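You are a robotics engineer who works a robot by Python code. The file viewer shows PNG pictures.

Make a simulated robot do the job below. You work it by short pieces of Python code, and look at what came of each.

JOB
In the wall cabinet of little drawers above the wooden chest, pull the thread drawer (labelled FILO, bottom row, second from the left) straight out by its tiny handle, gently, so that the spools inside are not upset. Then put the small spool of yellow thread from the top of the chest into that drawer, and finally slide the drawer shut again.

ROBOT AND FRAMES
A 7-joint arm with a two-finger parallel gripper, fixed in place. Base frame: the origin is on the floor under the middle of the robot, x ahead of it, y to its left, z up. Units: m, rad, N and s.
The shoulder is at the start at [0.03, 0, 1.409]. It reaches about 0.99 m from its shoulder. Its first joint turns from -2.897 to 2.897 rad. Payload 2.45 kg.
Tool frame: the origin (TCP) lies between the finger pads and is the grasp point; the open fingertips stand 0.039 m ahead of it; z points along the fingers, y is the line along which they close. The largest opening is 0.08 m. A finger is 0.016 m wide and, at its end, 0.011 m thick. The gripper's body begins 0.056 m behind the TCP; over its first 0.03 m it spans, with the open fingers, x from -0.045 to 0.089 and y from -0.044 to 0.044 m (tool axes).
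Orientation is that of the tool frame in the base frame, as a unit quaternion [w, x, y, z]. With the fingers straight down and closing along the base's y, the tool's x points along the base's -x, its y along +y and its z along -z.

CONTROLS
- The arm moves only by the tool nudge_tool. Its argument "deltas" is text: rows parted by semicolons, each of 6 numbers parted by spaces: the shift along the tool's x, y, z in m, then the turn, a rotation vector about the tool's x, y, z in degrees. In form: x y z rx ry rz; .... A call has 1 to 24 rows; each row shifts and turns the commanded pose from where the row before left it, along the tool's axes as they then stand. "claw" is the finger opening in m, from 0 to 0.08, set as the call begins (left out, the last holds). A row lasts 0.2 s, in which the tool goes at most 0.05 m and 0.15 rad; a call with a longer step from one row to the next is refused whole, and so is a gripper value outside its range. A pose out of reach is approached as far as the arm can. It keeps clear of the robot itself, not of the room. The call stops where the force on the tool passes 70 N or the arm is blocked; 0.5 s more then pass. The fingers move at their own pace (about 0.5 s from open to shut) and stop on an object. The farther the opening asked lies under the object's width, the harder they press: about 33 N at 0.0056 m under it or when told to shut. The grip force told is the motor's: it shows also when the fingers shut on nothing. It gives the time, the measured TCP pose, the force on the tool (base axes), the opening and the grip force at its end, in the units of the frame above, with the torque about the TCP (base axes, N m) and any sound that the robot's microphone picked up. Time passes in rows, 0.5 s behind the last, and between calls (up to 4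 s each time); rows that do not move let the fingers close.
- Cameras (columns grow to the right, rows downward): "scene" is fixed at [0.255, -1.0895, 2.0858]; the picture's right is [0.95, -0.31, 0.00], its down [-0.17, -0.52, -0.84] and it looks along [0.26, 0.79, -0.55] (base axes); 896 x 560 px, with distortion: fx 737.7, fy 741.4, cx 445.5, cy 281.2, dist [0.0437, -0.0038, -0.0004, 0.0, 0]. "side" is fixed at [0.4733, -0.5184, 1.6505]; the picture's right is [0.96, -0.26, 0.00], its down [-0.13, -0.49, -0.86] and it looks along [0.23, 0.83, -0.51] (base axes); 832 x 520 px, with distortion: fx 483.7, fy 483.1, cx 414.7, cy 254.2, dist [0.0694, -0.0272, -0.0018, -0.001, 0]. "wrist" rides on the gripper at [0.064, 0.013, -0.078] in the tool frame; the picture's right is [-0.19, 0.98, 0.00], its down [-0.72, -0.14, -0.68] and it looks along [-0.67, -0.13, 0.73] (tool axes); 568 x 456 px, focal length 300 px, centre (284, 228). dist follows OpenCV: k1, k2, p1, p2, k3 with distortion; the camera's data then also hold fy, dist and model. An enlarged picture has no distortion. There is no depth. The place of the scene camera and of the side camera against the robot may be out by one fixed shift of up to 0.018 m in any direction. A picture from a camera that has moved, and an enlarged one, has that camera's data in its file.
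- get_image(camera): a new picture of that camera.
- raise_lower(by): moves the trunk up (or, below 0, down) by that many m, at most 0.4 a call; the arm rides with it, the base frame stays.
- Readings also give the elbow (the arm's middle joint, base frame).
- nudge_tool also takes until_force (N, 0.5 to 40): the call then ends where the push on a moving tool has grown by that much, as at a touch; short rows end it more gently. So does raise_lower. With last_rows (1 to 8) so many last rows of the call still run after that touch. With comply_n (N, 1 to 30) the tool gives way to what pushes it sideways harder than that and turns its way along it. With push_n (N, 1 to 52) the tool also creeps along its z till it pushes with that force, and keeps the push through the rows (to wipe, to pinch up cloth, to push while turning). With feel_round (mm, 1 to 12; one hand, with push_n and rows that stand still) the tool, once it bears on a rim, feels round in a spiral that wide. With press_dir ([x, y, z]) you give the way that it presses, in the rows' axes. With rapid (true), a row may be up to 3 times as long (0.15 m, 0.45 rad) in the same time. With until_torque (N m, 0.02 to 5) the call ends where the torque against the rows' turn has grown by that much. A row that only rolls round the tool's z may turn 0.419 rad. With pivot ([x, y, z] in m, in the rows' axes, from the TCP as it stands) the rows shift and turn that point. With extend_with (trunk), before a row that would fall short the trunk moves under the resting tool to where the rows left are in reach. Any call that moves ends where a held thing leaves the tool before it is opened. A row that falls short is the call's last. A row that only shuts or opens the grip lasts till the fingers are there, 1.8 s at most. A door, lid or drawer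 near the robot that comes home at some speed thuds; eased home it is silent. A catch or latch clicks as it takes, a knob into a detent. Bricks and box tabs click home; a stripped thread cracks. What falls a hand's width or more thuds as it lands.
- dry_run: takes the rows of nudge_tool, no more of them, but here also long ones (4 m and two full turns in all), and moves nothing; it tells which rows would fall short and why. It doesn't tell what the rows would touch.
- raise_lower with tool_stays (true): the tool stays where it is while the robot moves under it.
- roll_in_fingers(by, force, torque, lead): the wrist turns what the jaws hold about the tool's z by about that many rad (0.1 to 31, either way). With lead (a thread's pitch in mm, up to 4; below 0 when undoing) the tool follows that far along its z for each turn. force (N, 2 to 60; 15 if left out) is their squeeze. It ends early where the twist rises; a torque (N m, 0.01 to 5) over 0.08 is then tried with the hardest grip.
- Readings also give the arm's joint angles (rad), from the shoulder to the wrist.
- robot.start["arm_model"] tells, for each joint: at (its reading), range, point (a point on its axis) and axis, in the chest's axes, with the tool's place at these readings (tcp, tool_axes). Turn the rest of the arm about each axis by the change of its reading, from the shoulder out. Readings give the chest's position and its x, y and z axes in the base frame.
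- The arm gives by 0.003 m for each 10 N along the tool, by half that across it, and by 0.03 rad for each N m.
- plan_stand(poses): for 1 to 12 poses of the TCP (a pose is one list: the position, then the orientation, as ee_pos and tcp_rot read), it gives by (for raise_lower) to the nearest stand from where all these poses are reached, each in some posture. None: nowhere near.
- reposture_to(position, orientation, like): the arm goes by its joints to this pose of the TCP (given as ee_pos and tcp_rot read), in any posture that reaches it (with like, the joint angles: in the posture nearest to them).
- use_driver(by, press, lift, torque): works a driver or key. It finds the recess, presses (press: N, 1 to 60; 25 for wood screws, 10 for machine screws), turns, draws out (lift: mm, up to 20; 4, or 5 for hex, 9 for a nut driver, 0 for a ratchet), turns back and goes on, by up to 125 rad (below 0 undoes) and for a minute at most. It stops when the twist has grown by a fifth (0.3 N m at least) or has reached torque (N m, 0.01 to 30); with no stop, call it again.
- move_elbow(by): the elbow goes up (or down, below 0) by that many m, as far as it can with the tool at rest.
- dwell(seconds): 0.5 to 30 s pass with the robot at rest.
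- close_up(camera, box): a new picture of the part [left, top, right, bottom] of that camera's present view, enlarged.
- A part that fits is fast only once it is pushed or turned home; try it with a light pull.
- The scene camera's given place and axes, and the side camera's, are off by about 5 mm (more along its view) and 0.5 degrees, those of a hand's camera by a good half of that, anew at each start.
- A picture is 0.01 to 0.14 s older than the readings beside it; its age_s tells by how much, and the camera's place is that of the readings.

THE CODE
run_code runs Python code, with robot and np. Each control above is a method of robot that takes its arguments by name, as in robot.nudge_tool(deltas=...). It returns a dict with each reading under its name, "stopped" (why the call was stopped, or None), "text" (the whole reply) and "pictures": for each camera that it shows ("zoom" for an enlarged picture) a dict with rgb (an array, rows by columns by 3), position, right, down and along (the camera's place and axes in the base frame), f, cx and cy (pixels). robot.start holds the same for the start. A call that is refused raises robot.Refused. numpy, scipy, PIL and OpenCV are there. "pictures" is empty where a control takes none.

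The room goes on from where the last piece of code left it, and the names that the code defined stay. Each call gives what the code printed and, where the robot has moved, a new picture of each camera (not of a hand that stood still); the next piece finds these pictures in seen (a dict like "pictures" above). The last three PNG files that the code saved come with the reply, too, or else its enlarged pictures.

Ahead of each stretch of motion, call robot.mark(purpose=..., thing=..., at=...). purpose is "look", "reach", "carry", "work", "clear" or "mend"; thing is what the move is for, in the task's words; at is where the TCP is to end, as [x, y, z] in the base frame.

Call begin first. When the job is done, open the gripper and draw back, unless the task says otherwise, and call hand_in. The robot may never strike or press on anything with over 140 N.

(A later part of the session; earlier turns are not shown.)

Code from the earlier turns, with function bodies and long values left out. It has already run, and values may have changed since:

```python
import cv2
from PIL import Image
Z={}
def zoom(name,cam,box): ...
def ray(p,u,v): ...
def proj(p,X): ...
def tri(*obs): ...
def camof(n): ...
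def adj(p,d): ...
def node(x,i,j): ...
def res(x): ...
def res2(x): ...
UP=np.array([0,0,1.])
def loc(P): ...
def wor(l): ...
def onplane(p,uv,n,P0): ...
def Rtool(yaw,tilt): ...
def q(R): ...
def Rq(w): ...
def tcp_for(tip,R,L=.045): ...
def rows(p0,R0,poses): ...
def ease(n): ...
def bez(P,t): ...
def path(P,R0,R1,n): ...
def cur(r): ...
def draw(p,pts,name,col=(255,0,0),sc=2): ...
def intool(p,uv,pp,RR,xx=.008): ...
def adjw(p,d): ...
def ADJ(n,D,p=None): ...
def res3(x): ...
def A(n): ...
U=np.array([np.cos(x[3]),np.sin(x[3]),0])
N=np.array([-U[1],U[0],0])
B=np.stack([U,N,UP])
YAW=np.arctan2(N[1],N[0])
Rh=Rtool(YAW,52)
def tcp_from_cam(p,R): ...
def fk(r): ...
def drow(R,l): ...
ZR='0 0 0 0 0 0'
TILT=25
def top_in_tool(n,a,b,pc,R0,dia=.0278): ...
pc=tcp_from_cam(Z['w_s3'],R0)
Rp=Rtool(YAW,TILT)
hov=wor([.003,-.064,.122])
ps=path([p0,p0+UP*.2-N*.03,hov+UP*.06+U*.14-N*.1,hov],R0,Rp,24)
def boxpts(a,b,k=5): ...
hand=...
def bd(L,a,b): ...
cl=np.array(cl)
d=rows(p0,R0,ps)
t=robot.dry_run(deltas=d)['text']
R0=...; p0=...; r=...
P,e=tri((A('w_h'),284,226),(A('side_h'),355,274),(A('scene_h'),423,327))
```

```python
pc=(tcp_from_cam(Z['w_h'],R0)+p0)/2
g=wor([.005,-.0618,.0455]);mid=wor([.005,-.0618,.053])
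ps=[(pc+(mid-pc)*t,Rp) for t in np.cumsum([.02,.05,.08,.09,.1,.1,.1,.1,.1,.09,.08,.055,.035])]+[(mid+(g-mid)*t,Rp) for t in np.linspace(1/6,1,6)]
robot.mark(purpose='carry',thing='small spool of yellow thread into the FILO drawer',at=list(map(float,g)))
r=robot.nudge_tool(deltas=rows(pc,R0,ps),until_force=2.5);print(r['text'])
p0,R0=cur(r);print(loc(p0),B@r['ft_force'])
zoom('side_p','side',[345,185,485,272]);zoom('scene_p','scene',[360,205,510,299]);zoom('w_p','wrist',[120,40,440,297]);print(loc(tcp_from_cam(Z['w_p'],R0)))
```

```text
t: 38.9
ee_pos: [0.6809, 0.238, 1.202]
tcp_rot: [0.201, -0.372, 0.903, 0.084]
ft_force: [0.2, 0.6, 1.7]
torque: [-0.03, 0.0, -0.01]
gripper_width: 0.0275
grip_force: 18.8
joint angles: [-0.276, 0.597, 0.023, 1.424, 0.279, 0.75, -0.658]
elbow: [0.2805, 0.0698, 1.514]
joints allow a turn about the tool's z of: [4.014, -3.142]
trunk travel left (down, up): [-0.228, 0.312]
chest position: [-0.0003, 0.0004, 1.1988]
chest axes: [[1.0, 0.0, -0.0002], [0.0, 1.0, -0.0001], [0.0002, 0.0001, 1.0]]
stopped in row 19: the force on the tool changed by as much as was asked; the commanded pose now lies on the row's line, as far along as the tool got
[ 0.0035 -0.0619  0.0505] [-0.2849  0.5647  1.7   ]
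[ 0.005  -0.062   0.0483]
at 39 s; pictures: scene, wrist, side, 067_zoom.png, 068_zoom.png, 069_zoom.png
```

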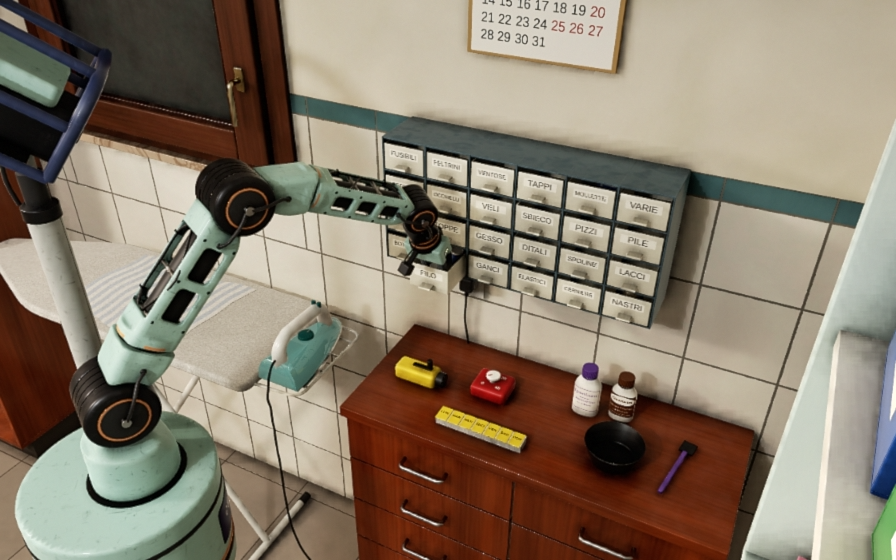

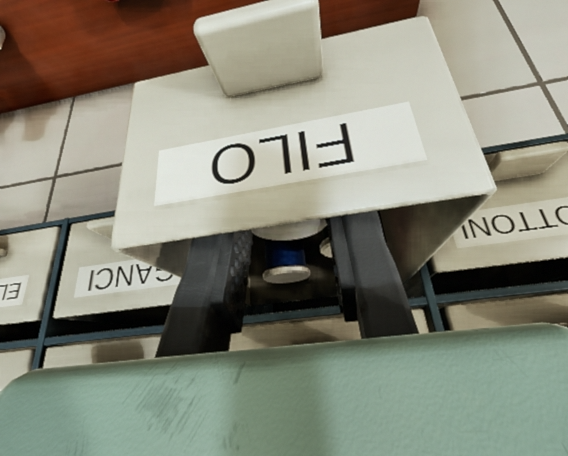

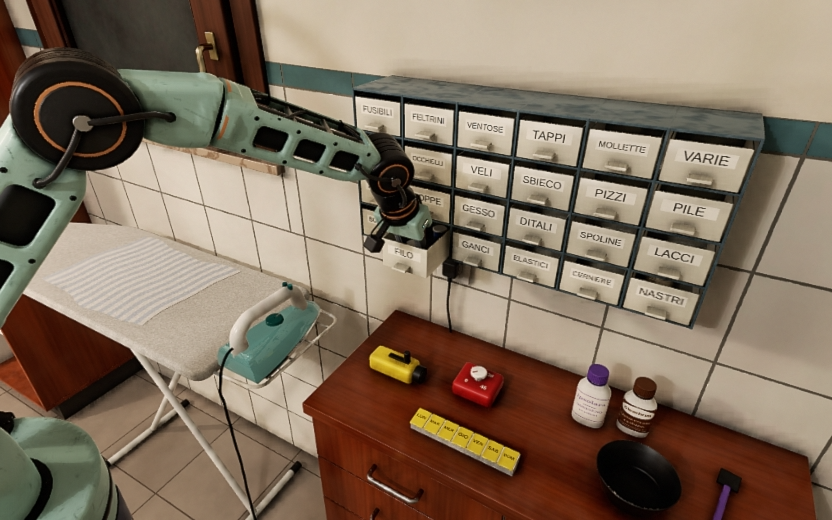

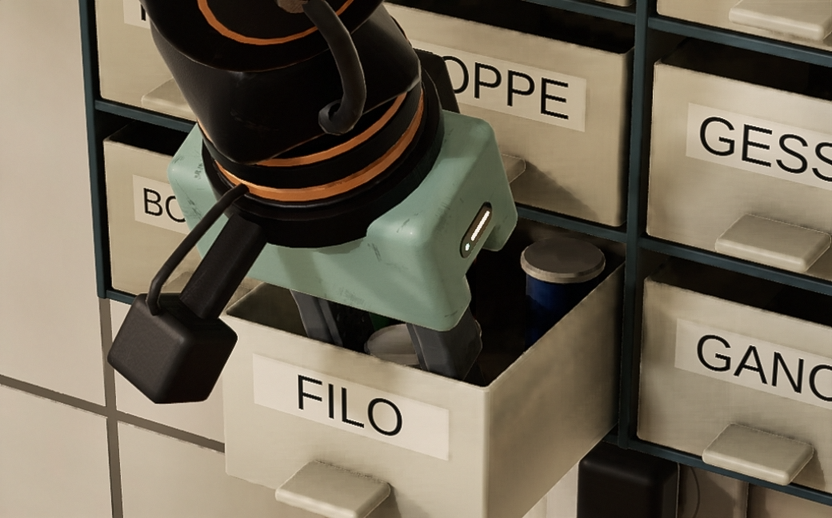

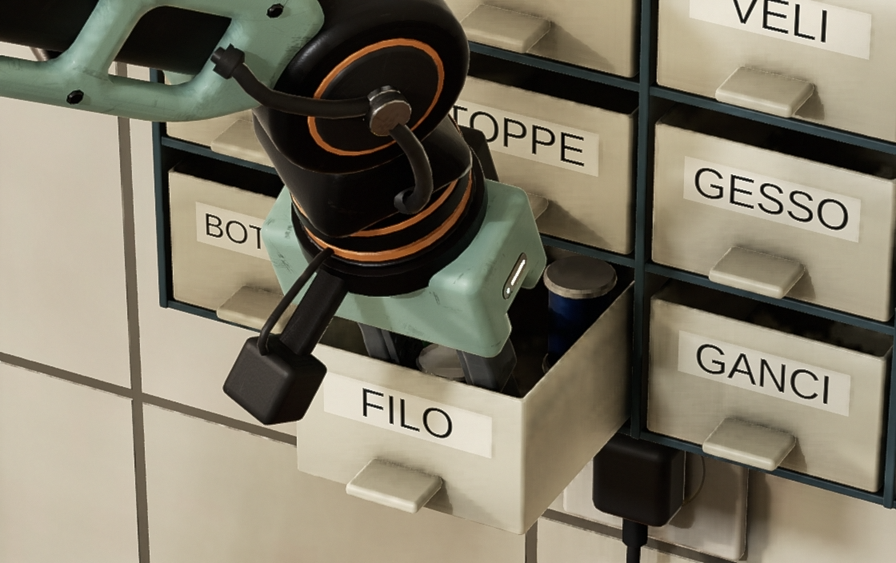

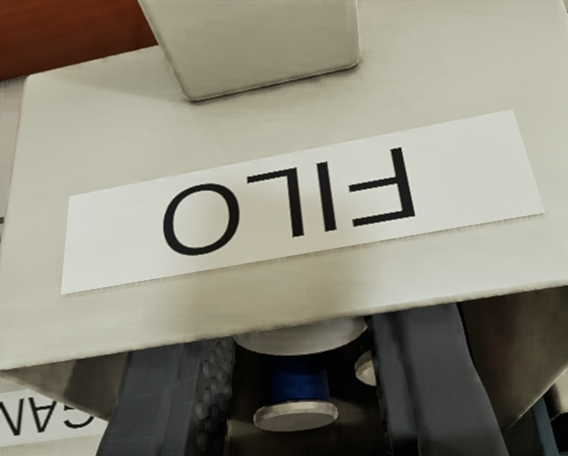

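```python
pc=(tcp_from_cam(Z['w_p'],R0)+p0)/2
g=pc+np.array([0,-.014,.058])@B
robot.mark(purpose='clear',thing='small spool of yellow thread',at=list(map(float,g)))
r=robot.nudge_tool(deltas='; '.join([ZR]*4)+'; '+rows(pc,Rp,path([pc,g],Rp,Rp,8)),claw=0.037);print(r['text'])
p0,R0=cur(r);print(loc(p0),B@r['ft_force'])
zoom('side_q','side',[360,200,480,275]);zoom('scene_q','scene',[370,215,500,296]);zoom('w_q','wrist',[120,0,440,257]);print(loc(tcp_from_cam(Z['w_q'],R0)))
```

```text
t: 42.1
ee_pos: [0.669, 0.2297, 1.2586]
tcp_rot: [0.201, -0.372, 0.903, 0.084]
ft_force: [0.3, -0.1, 1.0]
torque: [-0.02, 0.0, -0.01]
gripper_width: 0.0368
grip_force: 0.0
joint angles: [-0.271, 0.518, 0.017, 1.391, 0.262, 0.859, -0.632]
elbow: [0.2561, 0.0602, 1.5292]
joints allow a turn about the tool's z of: [4.014, -3.142]
trunk travel left (down, up): [-0.228, 0.312]
chest position: [-0.0002, 0.0004, 1.1988]
chest axes: [[1.0, 0.0, -0.0003], [0.0, 1.0, -0.0001], [0.0003, 0.0001, 1.0]]
[ 0.001  -0.0762  0.1071] [0.2823 0.1424 1.    ]
[ 0.0016 -0.0756  0.1077]
at 42 s; pictures: scene, wrist, side, 072_zoom.png, 073_zoom.png, 074_zoom.png
```

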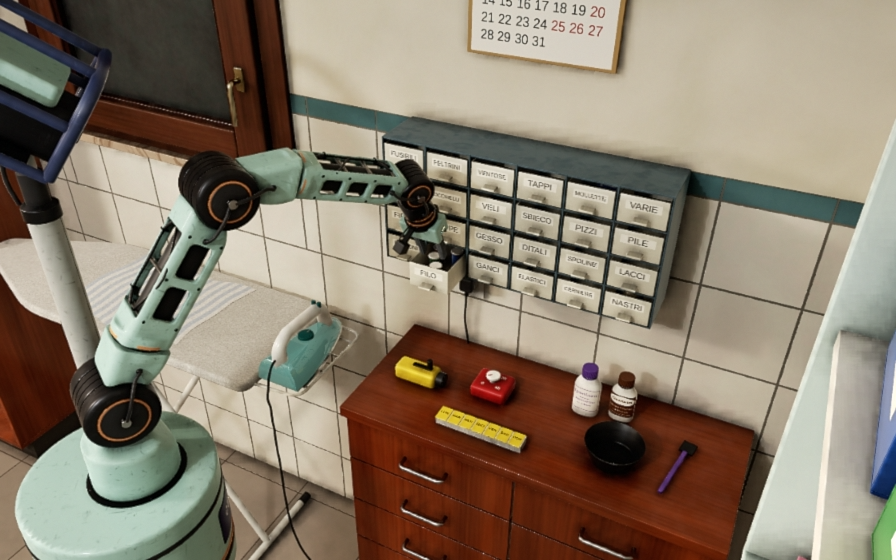

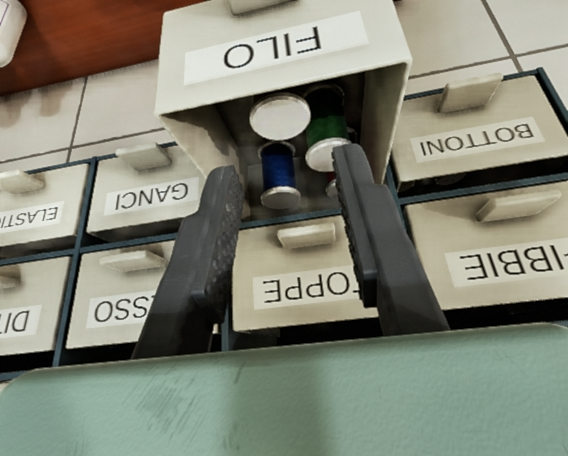

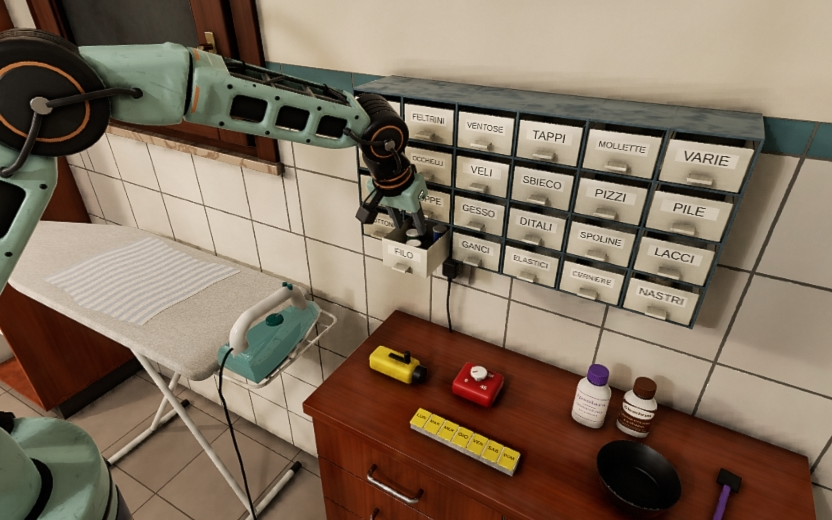

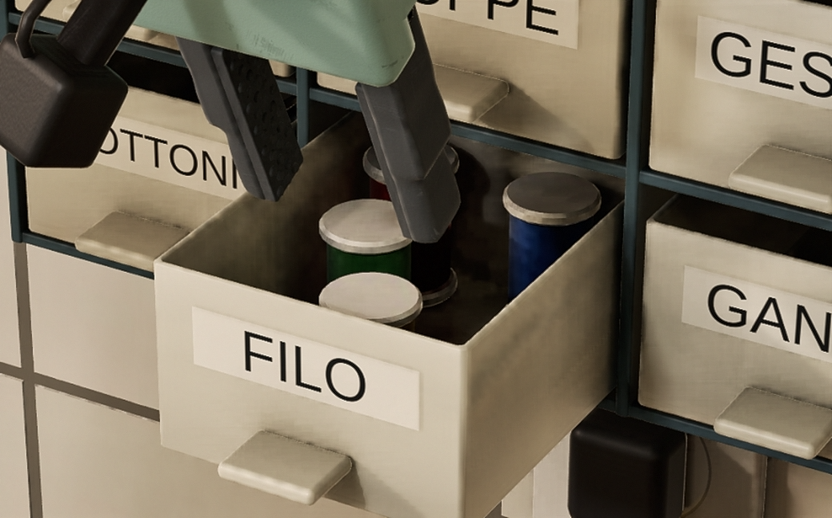

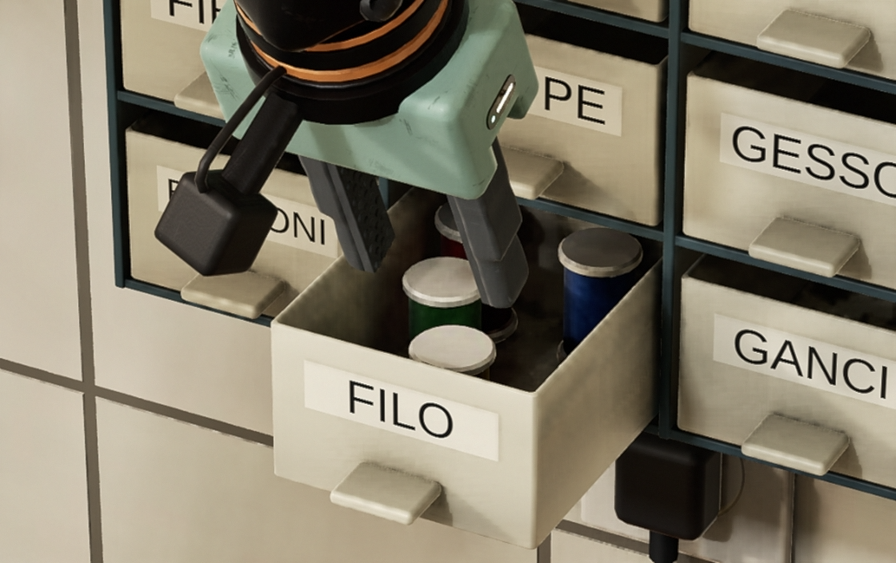

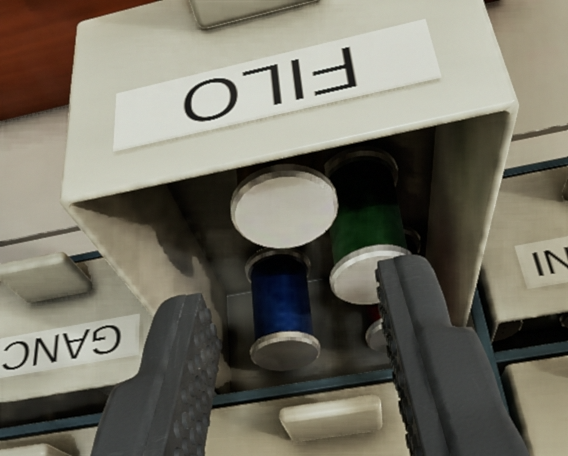

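```python
pc=(tcp_from_cam(Z['w_q'],R0)+p0)/2
g=tcp_for(wor([0,-.124,.0185]),Rh,.013)
ps=path([pc,wor([.001,-.14,.112]),g+np.array([0,-.03,.012])@B,g],R0,Rh,13)
cl=np.array([(bd(loc(p+R.apply(hand)),[-.05,-.089,0],[.05,0,.065]),bd(loc(p+R.apply(boxpts([-.009,-.02,-.05],[.009,.02,.015]))),[-.016,-.111,.015],[.016,0,.022])) for p,R in ps]);print(cl.T)
d=rows(pc,R0,ps);t=robot.dry_run(deltas=d)['text'];print(t)
if cl.min()>.005 and 'every row' in t:
    robot.mark(purpose='reach',thing='handle of the FILO drawer',at=list(map(float,g)))
    r=robot.nudge_tool(deltas=d,claw=0.0125);print(r['text'])
    p0,R0=cur(r);print(loc(p0),loc(g))
    zoom('side_c','side',[345,205,485,292]);zoom('w_c','wrist',[190,100,390,260]);print(loc(tcp_from_cam(Z['w_c'],R0)))
```

```text
[[0.0197 0.0195 0.0195 0.0216 0.0225 0.0277 0.034  0.0368 0.0361 0.0328 0.0284 0.0247 0.0232]
 [0.0681 0.0679 0.0658 0.0607 0.0538 0.0467 0.0399 0.0324 0.0247 0.0178 0.0121 0.0079 0.0063]]
every row is in reach
t: 45.3
ee_pos: [0.6285, 0.1883, 1.1795]
tcp_rot: [0.403, -0.342, 0.832, 0.166]
ft_force: [0.5, -0.5, -0.1]
torque: [0.0, 0.02, 0.02]
gripper_width: 0.012
grip_force: 0.0
joint angles: [0.546, 0.609, 0.906, 1.957, 1.211, 0.075, -1.89]
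elbow: [0.259, -0.1049, 1.5197]
joints allow a turn about the tool's z of: [5.061, -3.665]
trunk travel left (down, up): [-0.228, 0.312]
chest position: [-0.0002, -0.0005, 1.1999]
chest axes: [[1.0, 0.0001, -0.0003], [-0.0001, 1.0, -0.0001], [0.0003, 0.0001, 1.0]]
[ 0.0019 -0.1341  0.028 ] [-0.     -0.1342  0.0265]
[ 0.0017 -0.1332  0.0265]
at 45 s; pictures: scene, wrist, side, 078_zoom.png, 079_zoom.png
```

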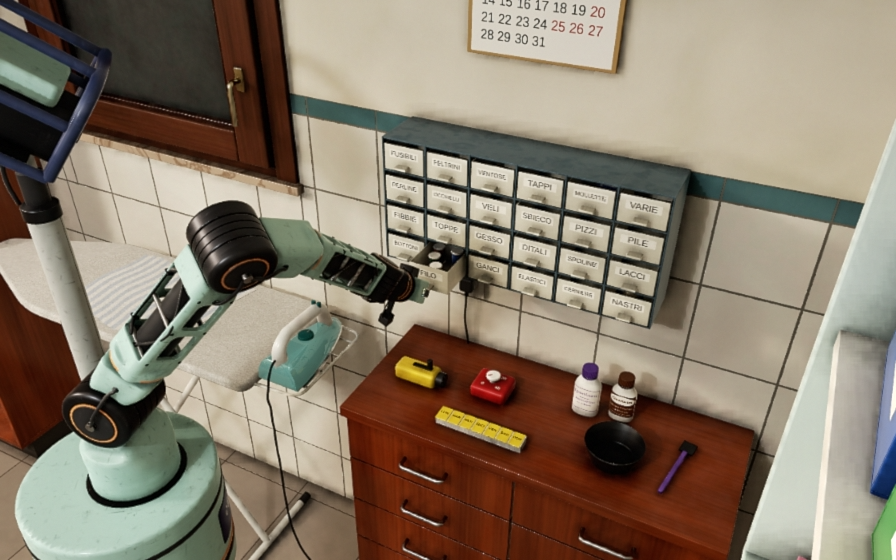

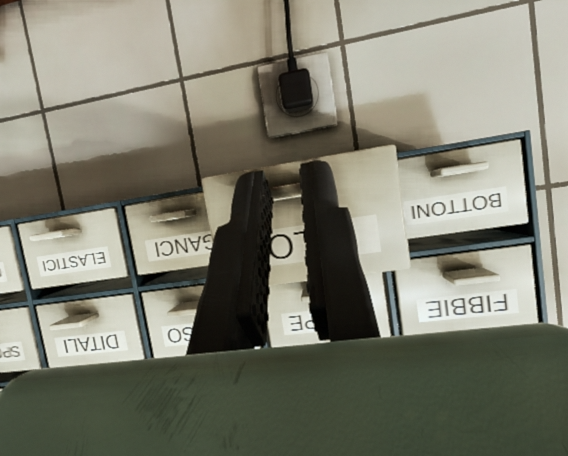

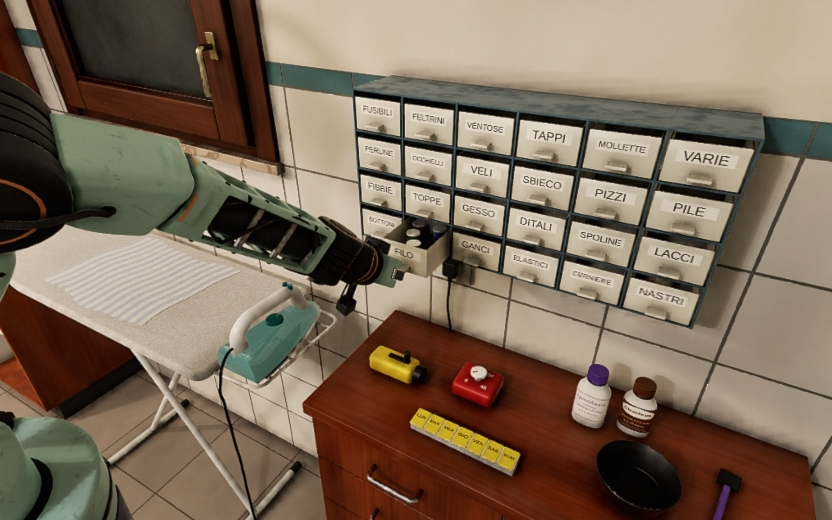

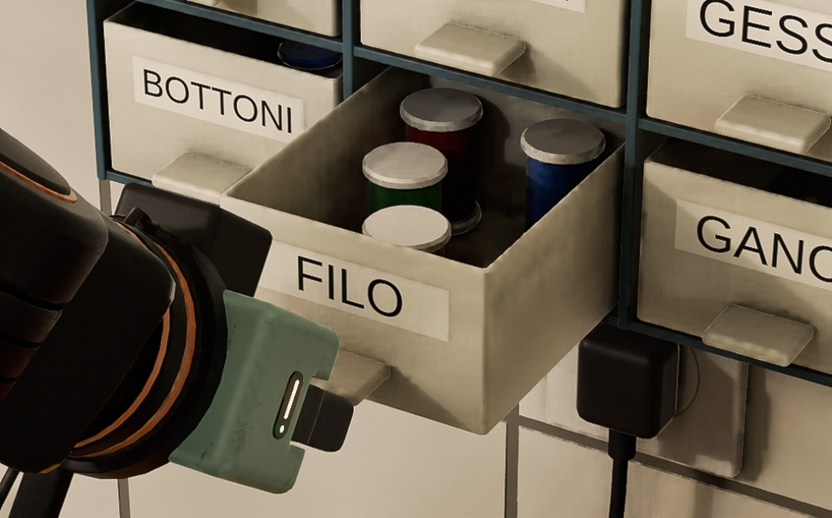

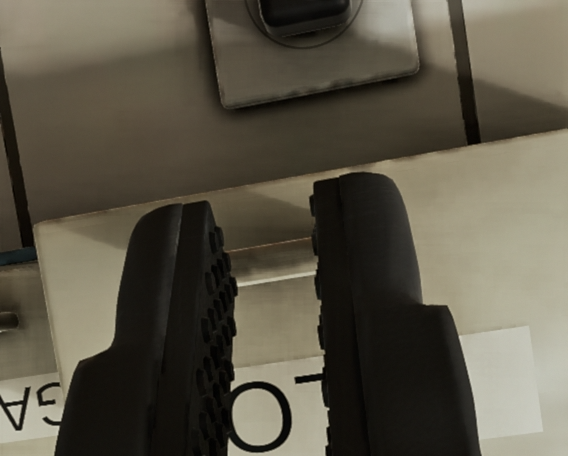

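```python
pc=(tcp_from_cam(Z['w_c'],R0)+p0)/2
for uv in[(208,201),(315,182)]:print('tip',intool(A('w_c'),uv,tcp_from_cam(Z['w_c'],R0),R0))
st=[.002,.003,.003,.003,.004]+[.0075]*9+[.004,.003]+[.002]*3+[.001]*5
rws=[drow(Rh,[-.0006 if i<2 else 0,s_,.0008 if i<2 else 0]) for i,s_ in enumerate(st)]
robot.mark(purpose='work',thing='FILO drawer: slide it shut',at=list(map(float,pc+np.array([-.0012,.097,.0016])@B)))
r=robot.nudge_tool(deltas='; '.join(rws),until_force=4.5);print(r['text'])
p0,R0=cur(r);print(loc(p0),B@r['ft_force'])
zoom('side_e','side',[370,190,510,278]);zoom('w_e','wrist',[90,70,490,391]);print(loc(tcp_from_cam(Z['w_e'],R0)))
```

```text
tip [ 0.008  -0.0076  0.0164]
tip [0.008  0.0062 0.0165]
t: 50.9
ee_pos: [0.6937, 0.2551, 1.1803]
tcp_rot: [0.404, -0.343, 0.832, 0.167]
ft_force: [-0.1, -1.1, 0.9]
torque: [0.02, -0.02, 0.02]
gripper_width: 0.0118
grip_force: 0.0
joint angles: [0.108, 0.635, 0.503, 1.686, 1.065, 0.19, -1.583]
elbow: [0.3015, -0.0109, 1.5047]
joints allow a turn about the tool's z of: [4.712, -3.491]
trunk travel left (down, up): [-0.228, 0.312]
chest position: [-0.0004, -0.0007, 1.1999]
chest axes: [[1.0, 0.0, -0.0001], [0.0, 1.0, 0.0], [0.0001, 0.0, 1.0]]
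heard: thud
stopped in row 21: the force on the tool changed by as much as was asked; the commanded pose now lies on the row's line, as far along as the tool got
[ 0.0004 -0.0407  0.0288] [ 0.7101 -0.846   0.9   ]
[ 0.0007 -0.0398  0.0284]
at 51 s; pictures: scene, wrist, side, 082_zoom.png, 083_zoom.png
```

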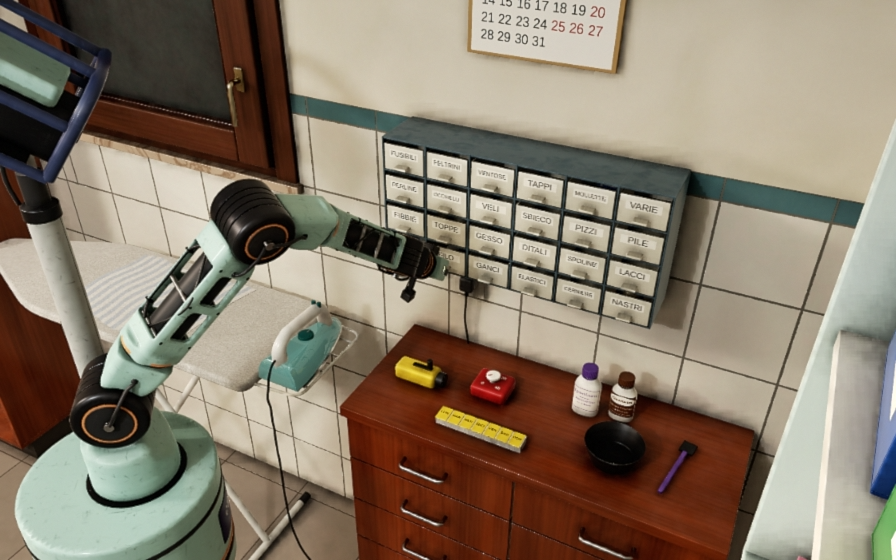

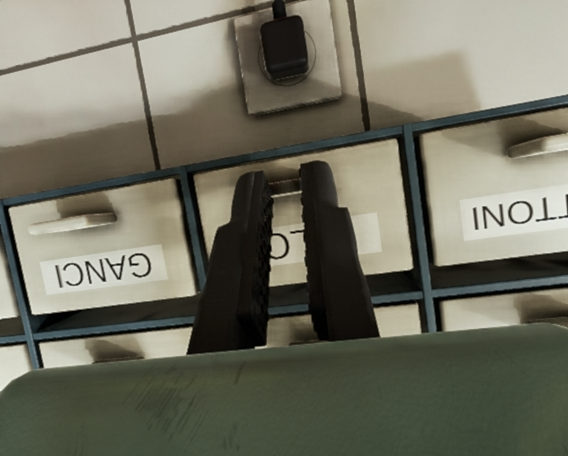

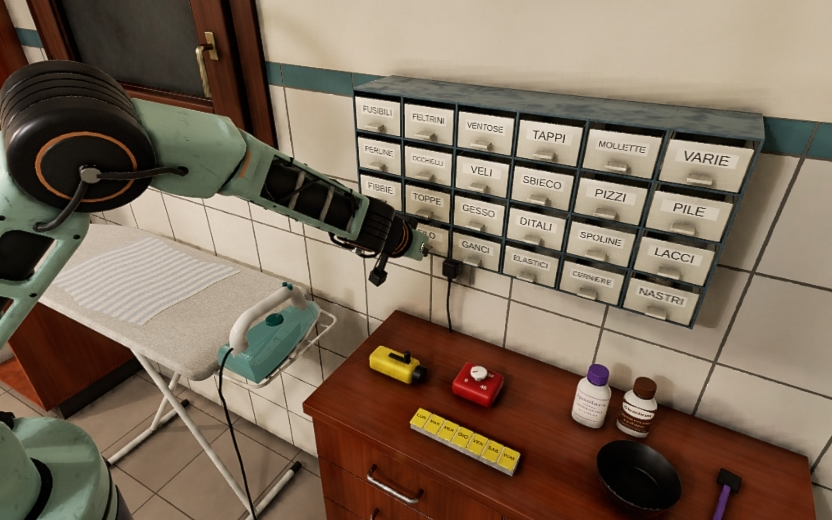

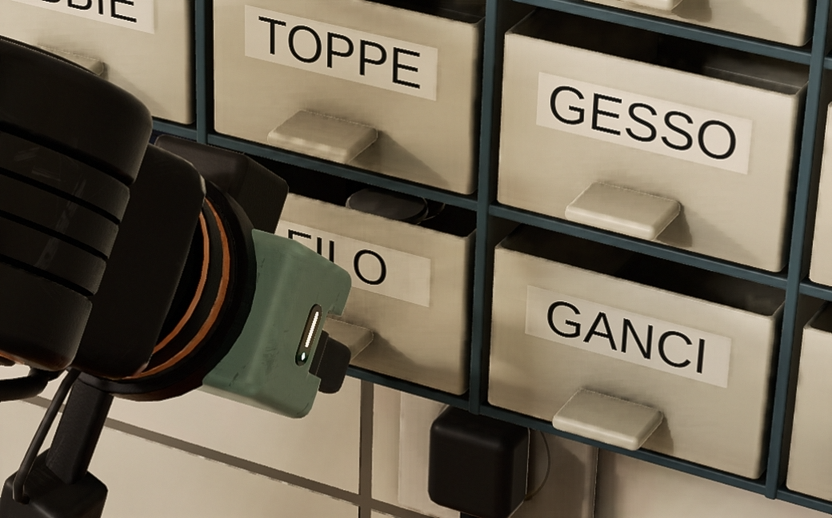

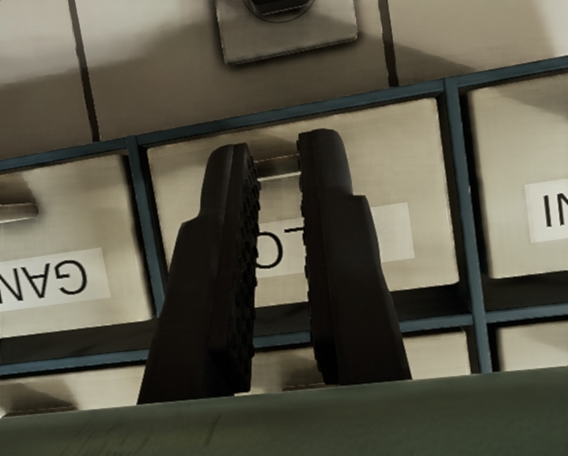

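```python
g=p0+np.array([0,-.15,.05])@B
robot.mark(purpose='clear',thing='FILO drawer',at=list(map(float,g)))
b=p0+np.array([0,-.03,.006])@B
r=robot.nudge_tool(deltas=rows(p0,Rh,path([p0,b],Rh,Rh,3)))
r=robot.nudge_tool(deltas=rows(b,Rh,path([b,g],Rh,Rh,7)),claw=0.08);print(r['text'])
zoom('side_f','side',[370,190,510,278]);zoom('scene_f','scene',[380,205,530,299]);zoom('w_f','wrist',[200,110,380,254])
def gam(a): return (255*(a/255.)**.5).astype(np.uint8)
im=np.vstack([np.hstack([gam(Z[n]['rgb'][120:420,190:500]) for n in('side_filo','side_f')]),np.hstack([gam(Z[n]['rgb'][170:450,240:550]) for n in('scene_filo','scene_f')])])
Image.fromarray(cv2.resize(im,None,fx=2,fy=2,interpolation=cv2.INTER_CUBIC)).save('a.png');Image.fromarray(gam(Z['w_f']['rgb'])).save('b.png')
g_=lambda n:cv2.cvtColor(Z[n]['rgb'][225:310,280:440],cv2.COLOR_RGB2GRAY).astype(np.float32)
print('label shift px',cv2.phaseCorrelate(g_('side_filo'),g_('side_f')))
print('yellow top expected',proj(A('side_f'),wor([.005,-.062+.0865,.0525])))
```

```text
t: 54.0
ee_pos: [0.5898, 0.1463, 1.2295]
tcp_rot: [0.404, -0.342, 0.832, 0.166]
ft_force: [-0.5, -0.3, 0.1]
torque: [0.01, 0.01, 0.02]
gripper_width: 0.08
grip_force: 0.0
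joint angles: [0.586, 0.353, 0.78, 2.049, 1.243, 0.314, -1.824]
elbow: [0.1799, -0.0686, 1.5707]
joints allow a turn about the tool's z of: [4.887, -3.491]
trunk travel left (down, up): [-0.228, 0.312]
chest position: [-0.0002, -0.0008, 1.1999]
chest axes: [[1.0, 0.0, -0.0003], [0.0, 1.0, 0.0001], [0.0003, -0.0001, 1.0]]
label shift px ((0.02287188043598576, -0.0057330182846655475), 0.9926861834526062)
yellow top expected [386.5881 205.363 ]
at 54 s; pictures: scene, wrist, side, a.png, b.png
```

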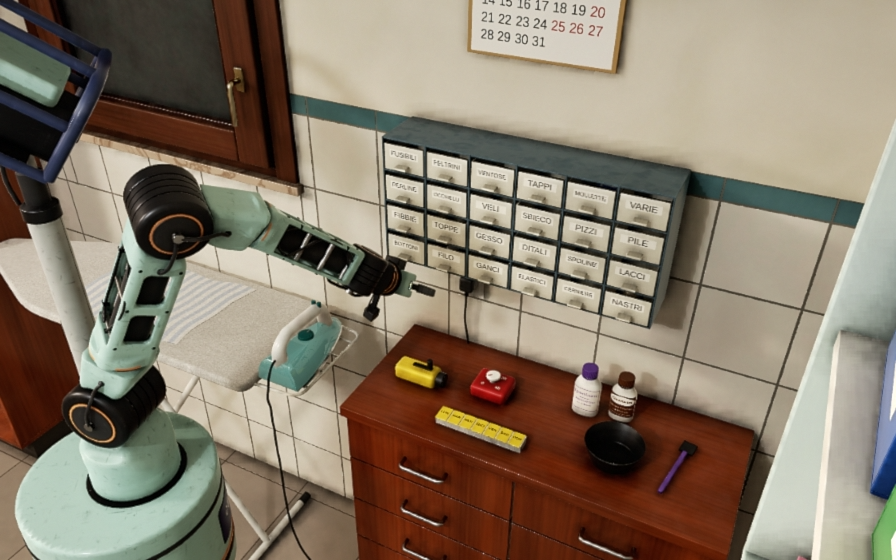

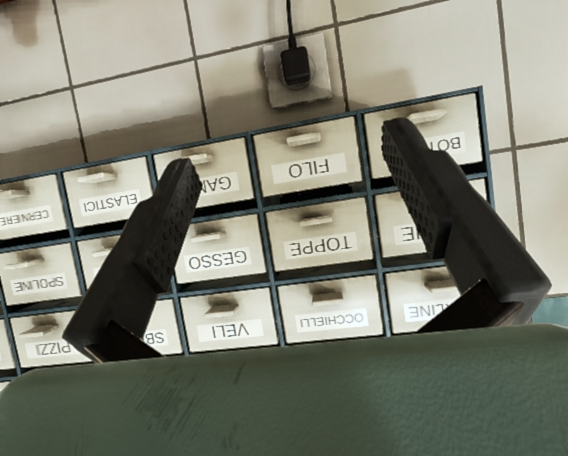

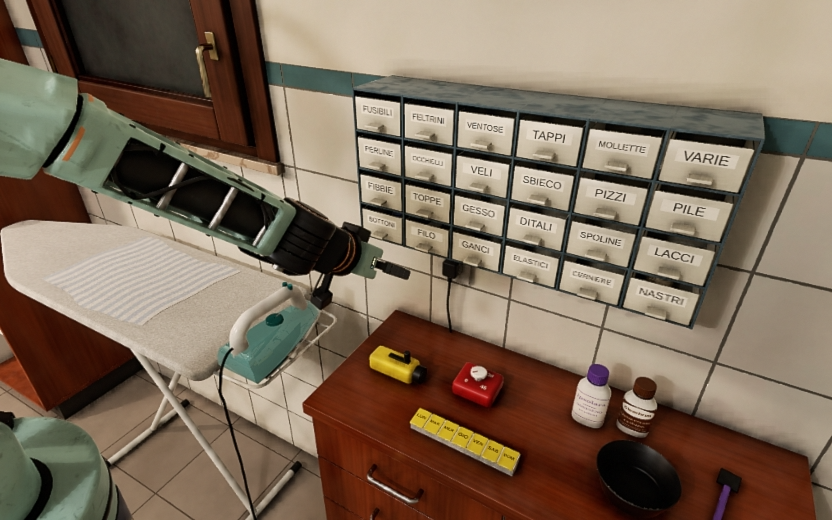

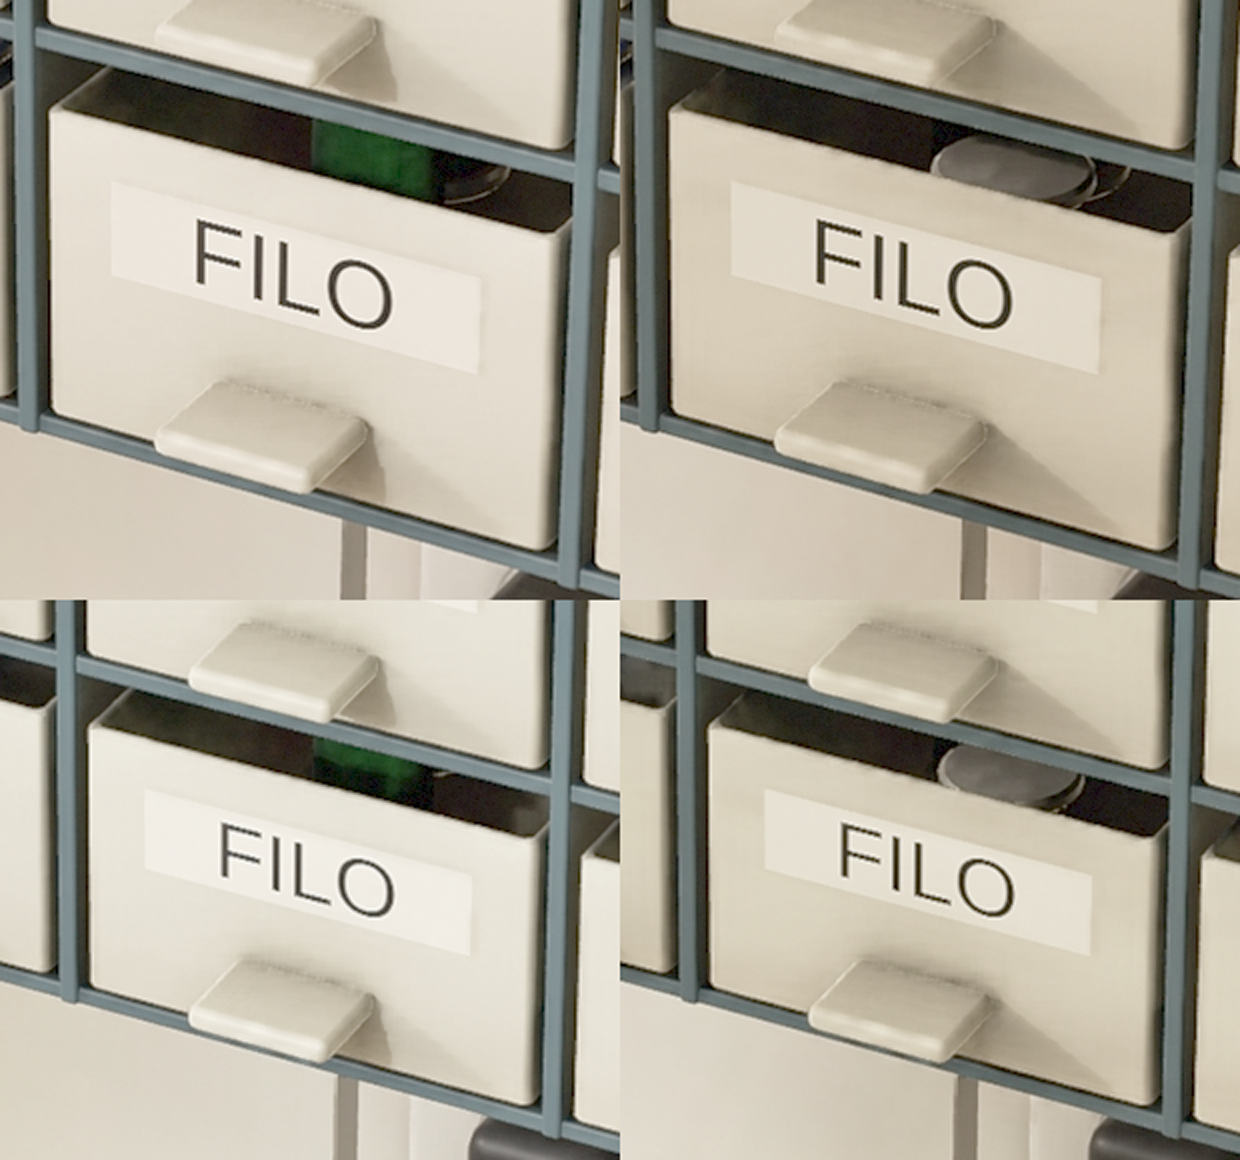

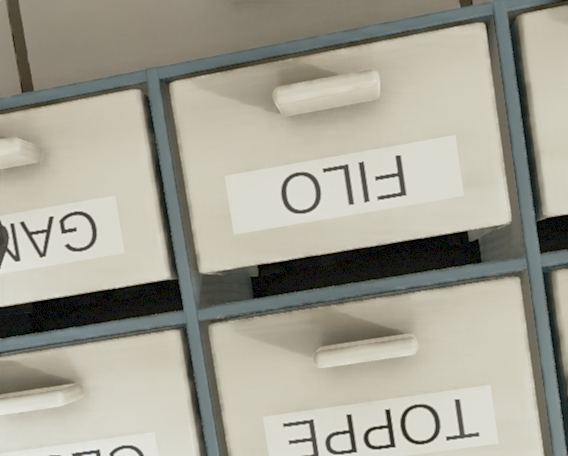

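Request:
hand_in()

```text
Handed in.
```

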